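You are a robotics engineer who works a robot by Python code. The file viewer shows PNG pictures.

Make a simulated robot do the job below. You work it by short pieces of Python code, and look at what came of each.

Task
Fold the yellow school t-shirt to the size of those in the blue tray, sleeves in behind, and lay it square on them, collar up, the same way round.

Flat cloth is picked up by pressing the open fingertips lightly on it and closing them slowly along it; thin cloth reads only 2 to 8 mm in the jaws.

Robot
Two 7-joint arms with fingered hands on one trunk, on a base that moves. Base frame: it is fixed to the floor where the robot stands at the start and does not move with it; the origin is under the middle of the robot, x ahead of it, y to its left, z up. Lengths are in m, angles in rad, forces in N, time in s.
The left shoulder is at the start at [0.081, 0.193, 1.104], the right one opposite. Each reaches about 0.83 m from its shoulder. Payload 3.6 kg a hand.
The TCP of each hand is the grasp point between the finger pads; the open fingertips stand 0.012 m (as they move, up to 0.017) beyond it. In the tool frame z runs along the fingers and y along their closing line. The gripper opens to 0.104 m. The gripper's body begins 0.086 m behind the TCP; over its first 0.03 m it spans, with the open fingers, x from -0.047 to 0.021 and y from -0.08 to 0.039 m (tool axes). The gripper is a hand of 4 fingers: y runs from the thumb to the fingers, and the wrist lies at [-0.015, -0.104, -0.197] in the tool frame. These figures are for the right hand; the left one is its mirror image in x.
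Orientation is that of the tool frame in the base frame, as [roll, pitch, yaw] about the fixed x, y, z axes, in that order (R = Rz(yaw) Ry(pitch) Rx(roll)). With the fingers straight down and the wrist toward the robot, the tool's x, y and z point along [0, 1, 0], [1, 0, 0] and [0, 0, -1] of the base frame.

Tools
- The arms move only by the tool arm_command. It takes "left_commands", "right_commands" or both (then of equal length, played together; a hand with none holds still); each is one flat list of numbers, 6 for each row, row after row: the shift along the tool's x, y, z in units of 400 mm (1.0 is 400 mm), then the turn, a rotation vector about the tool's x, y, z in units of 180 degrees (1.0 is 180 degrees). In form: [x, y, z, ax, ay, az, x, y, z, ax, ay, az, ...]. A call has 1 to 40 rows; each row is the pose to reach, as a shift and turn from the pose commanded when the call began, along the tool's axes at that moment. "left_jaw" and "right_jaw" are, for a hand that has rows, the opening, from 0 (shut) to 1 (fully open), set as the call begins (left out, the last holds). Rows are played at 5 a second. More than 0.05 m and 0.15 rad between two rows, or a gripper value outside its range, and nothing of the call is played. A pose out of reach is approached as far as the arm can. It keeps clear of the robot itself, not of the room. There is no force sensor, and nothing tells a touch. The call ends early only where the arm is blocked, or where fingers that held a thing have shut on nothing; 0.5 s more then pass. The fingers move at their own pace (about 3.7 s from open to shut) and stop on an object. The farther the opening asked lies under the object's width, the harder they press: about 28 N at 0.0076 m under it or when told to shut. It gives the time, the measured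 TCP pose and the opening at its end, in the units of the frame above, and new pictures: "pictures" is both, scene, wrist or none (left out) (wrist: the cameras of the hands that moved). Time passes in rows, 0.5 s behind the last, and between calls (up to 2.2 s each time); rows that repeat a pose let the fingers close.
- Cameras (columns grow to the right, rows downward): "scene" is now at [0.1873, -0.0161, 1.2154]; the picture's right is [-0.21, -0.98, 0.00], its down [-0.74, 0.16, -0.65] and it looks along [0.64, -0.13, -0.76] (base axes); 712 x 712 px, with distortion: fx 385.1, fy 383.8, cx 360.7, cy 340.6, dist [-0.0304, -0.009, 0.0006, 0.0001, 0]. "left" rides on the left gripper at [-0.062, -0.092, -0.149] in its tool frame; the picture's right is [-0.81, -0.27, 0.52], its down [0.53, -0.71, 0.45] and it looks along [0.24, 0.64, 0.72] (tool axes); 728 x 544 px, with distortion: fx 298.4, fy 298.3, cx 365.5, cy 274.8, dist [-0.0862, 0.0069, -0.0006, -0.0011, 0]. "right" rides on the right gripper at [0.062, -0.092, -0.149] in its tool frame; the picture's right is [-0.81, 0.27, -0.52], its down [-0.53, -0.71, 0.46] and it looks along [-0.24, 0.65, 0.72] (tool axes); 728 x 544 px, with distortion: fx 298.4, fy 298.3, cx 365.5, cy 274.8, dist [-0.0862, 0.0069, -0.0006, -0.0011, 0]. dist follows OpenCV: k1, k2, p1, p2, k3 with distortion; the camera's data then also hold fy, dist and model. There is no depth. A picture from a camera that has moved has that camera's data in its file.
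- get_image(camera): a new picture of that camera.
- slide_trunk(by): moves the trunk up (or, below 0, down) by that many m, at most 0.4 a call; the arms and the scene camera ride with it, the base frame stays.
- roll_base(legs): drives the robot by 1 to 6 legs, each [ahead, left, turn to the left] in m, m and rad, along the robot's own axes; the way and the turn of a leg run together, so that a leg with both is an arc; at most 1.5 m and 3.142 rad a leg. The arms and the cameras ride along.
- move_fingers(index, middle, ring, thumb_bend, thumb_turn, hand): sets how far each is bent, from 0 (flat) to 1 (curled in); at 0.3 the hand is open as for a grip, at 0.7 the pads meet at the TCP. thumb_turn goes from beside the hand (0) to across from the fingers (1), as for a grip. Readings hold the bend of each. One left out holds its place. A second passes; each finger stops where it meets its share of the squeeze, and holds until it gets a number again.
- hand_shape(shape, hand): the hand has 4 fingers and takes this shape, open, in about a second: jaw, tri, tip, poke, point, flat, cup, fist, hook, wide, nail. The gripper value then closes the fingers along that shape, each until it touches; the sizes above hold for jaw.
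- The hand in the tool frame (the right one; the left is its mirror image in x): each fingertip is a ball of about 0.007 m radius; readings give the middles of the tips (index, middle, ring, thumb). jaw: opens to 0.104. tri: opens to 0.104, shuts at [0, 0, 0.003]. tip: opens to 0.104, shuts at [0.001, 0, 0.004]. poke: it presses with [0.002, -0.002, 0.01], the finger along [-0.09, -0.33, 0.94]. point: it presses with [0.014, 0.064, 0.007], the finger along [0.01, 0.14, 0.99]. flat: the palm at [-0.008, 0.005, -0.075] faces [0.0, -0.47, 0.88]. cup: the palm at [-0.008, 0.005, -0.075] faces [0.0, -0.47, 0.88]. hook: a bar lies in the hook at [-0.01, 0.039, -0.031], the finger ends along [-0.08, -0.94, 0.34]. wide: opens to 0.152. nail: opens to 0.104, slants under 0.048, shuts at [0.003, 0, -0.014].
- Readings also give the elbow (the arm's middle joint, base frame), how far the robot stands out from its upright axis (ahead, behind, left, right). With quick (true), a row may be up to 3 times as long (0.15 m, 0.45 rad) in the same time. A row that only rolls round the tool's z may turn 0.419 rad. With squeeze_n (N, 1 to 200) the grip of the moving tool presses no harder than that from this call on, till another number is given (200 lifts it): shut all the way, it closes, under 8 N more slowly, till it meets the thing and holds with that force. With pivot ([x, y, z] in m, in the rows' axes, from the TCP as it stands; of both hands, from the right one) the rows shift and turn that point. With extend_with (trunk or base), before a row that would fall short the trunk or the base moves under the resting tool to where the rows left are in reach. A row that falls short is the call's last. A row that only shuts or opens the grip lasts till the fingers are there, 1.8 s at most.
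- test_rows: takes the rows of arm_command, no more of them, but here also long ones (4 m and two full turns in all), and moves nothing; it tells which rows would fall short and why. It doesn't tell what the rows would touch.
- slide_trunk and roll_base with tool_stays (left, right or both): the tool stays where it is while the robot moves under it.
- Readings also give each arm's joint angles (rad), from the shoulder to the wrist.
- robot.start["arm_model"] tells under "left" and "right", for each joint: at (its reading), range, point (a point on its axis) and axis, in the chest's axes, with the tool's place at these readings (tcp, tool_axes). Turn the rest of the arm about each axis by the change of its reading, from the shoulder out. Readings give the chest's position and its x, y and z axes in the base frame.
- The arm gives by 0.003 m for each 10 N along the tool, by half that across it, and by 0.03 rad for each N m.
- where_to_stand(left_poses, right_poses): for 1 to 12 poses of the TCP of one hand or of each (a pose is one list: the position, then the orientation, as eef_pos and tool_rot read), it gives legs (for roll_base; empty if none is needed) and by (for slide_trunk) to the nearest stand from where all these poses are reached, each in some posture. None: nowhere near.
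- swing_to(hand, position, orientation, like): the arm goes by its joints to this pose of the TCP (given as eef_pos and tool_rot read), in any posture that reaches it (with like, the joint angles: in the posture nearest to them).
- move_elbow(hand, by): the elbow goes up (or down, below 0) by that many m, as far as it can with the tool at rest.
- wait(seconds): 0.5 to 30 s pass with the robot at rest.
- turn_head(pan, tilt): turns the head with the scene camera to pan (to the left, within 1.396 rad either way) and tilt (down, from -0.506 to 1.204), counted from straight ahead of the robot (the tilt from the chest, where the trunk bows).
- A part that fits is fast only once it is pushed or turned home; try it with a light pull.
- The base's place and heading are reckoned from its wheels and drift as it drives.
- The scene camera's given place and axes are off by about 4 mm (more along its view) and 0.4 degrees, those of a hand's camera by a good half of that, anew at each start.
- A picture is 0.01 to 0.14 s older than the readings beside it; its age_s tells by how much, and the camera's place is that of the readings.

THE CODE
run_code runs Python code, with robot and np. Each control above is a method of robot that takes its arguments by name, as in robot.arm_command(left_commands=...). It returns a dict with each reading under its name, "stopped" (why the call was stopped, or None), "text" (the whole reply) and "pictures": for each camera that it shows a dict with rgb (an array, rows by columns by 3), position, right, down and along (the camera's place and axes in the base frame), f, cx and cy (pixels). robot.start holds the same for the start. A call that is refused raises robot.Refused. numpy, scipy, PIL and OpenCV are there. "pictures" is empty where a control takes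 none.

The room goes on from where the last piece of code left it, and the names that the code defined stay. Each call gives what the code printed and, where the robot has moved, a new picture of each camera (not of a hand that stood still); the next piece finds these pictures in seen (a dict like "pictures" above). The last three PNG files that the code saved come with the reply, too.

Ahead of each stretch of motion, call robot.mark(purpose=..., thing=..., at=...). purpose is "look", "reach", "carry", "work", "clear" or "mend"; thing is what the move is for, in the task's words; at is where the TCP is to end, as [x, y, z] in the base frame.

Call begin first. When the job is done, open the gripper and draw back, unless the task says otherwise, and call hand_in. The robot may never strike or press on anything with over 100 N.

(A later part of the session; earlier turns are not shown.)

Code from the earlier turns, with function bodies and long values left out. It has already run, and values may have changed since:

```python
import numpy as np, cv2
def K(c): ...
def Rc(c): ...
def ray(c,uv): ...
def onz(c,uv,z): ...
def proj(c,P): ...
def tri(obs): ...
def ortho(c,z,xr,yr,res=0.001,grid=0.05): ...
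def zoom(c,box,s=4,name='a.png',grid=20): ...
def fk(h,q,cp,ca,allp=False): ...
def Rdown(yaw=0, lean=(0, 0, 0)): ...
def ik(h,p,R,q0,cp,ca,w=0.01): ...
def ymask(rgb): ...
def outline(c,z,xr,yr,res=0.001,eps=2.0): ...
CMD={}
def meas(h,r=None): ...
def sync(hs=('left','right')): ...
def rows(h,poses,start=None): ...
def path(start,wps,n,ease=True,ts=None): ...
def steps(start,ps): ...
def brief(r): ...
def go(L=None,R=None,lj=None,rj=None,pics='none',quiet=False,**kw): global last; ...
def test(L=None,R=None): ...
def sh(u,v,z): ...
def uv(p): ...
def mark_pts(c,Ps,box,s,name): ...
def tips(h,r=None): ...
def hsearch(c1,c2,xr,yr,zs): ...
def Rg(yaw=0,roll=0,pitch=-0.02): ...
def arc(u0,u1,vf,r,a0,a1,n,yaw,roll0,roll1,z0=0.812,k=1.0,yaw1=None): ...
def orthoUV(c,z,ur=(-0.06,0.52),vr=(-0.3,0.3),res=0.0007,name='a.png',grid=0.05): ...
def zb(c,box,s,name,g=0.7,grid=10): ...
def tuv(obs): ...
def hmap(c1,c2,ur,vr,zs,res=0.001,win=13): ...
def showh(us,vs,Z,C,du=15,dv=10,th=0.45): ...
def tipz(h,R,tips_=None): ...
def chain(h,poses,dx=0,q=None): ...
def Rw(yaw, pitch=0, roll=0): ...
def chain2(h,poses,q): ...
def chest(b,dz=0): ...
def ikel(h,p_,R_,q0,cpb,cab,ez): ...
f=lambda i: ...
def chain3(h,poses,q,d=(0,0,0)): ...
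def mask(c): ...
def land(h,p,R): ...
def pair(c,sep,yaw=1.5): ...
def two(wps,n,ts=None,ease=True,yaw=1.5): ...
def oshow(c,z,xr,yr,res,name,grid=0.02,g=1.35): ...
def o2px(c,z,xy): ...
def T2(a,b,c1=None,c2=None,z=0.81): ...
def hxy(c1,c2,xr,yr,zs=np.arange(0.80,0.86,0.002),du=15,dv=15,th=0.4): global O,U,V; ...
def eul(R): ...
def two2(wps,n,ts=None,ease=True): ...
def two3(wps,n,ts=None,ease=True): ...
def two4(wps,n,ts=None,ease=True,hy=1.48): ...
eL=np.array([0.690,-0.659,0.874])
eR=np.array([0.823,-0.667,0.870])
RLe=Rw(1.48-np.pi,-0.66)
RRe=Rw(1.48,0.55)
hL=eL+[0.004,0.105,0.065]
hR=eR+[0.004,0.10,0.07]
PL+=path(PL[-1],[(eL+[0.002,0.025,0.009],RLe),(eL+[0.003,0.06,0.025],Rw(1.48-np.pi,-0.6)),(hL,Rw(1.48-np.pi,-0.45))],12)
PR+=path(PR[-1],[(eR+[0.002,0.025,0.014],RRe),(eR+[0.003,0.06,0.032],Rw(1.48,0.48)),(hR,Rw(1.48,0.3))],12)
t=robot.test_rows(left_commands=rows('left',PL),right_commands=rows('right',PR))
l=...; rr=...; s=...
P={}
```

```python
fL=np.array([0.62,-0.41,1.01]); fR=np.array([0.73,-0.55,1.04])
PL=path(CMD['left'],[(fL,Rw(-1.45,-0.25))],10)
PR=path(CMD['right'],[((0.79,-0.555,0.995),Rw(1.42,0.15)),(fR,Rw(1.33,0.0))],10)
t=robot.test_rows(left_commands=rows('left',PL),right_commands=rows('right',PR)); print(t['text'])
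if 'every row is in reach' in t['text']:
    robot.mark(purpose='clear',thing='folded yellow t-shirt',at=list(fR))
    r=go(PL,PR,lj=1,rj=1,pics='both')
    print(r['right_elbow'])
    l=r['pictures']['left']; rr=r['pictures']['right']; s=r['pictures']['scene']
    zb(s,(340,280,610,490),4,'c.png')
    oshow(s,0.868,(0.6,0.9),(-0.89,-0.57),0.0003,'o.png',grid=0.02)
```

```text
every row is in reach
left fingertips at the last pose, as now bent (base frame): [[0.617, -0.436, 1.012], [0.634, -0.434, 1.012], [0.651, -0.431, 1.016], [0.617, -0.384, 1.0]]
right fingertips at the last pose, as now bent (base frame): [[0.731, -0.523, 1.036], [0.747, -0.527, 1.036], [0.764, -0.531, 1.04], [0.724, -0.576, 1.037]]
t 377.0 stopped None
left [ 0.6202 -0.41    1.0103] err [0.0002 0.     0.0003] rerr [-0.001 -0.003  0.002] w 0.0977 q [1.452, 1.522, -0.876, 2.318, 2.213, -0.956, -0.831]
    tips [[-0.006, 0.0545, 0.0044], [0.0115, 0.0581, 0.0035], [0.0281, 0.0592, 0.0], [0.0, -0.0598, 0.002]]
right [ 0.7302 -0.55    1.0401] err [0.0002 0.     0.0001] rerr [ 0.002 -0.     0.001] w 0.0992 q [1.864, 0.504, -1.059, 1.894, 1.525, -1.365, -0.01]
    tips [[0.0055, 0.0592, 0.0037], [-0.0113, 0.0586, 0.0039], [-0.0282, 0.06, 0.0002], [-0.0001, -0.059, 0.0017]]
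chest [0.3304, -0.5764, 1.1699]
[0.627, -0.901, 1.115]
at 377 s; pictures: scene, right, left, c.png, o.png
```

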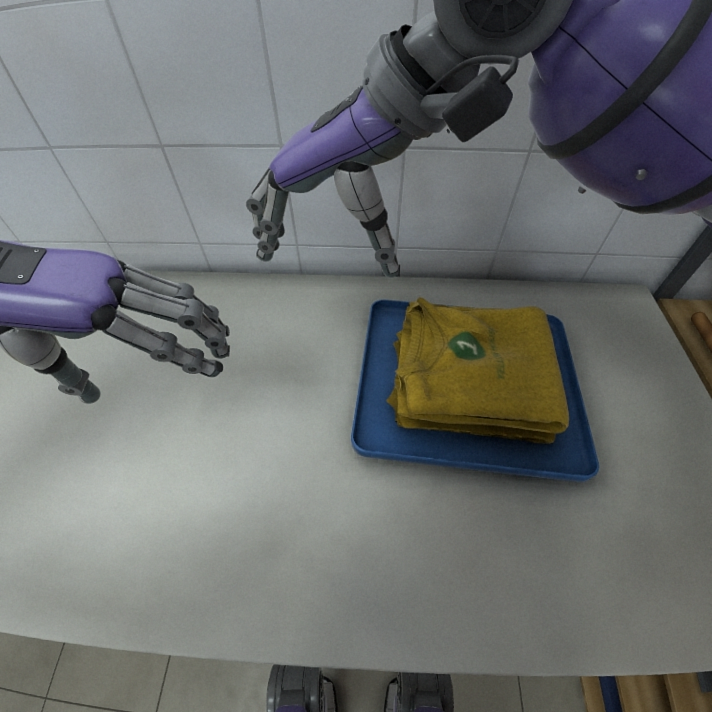

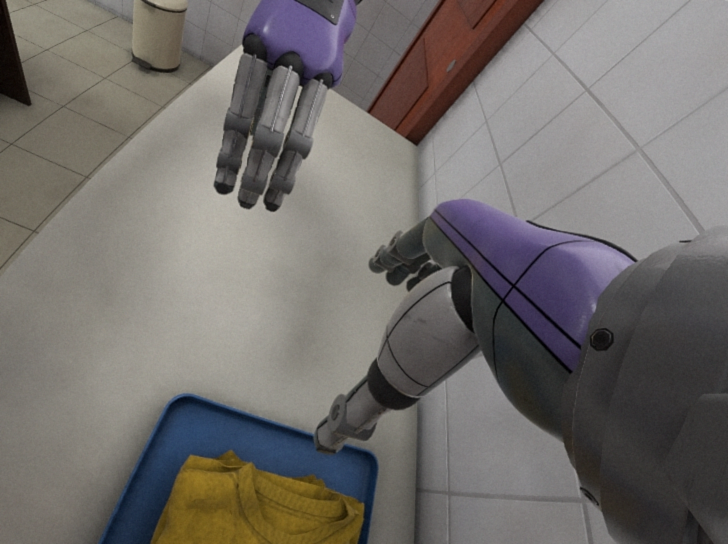

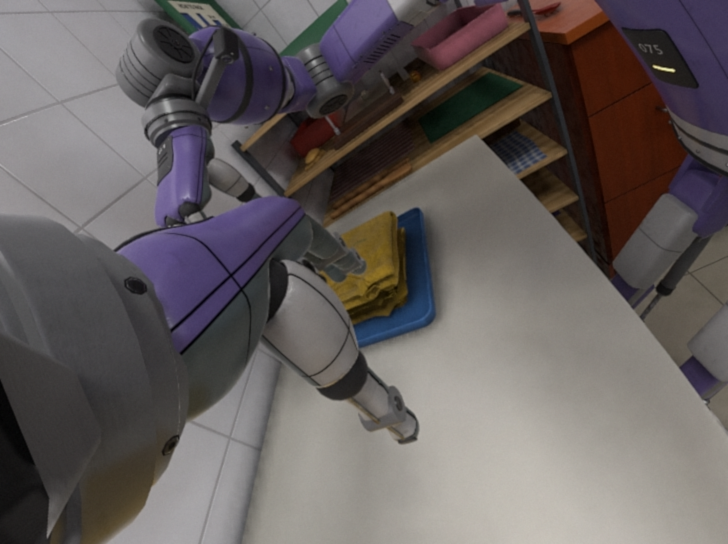

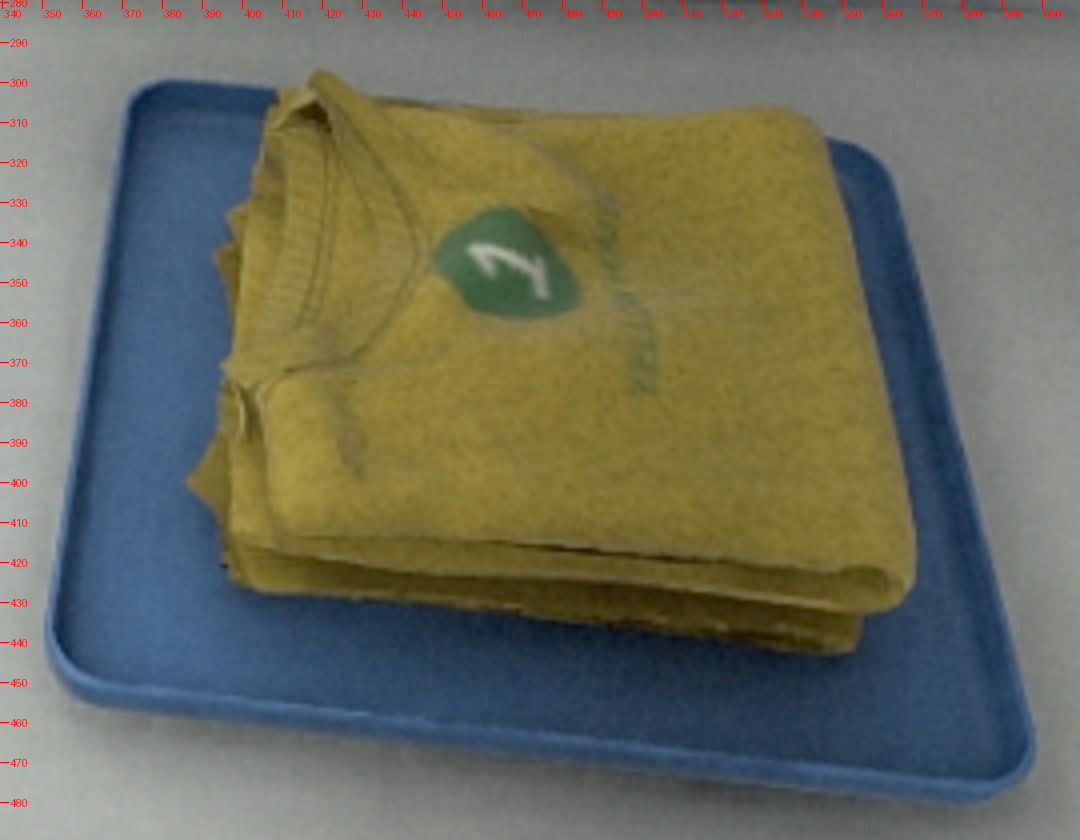

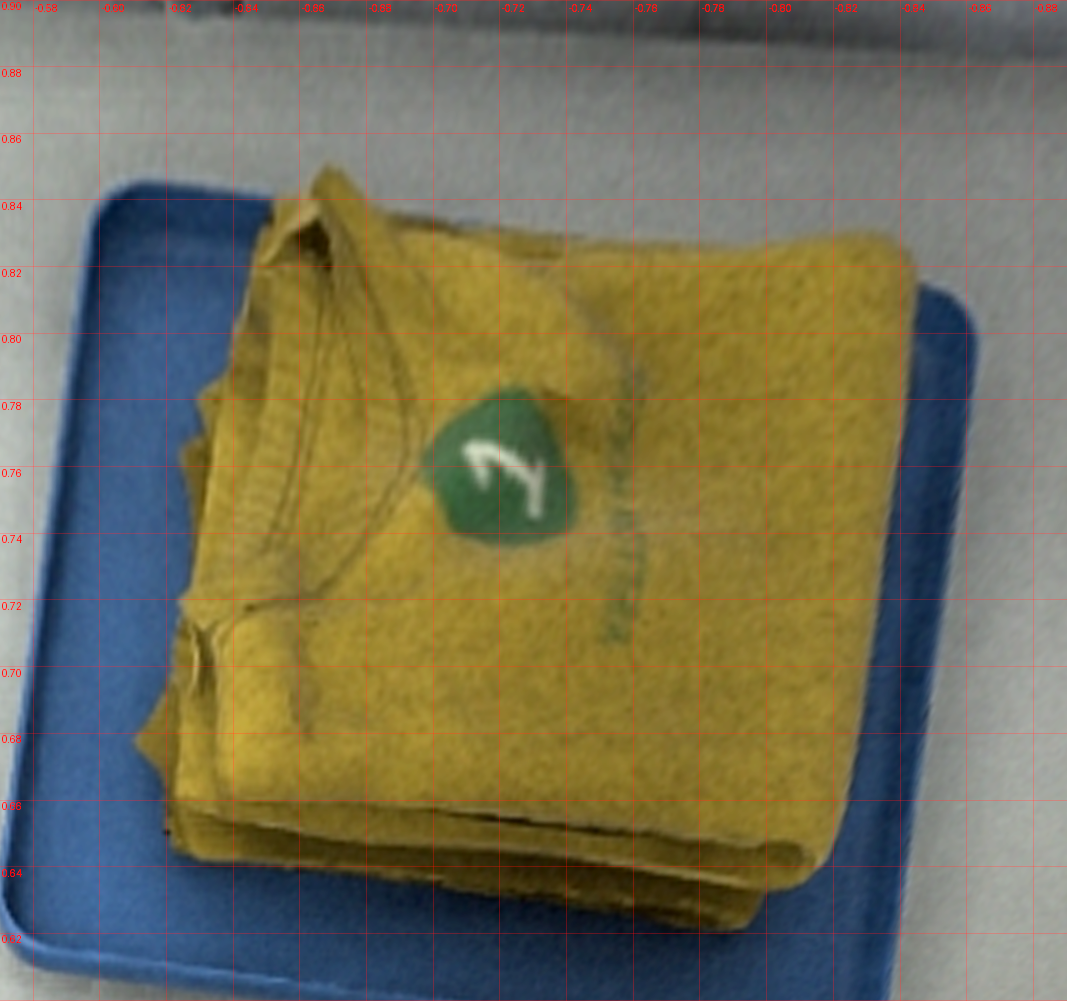

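Request:
hand_in()

```text
Handed in.
```

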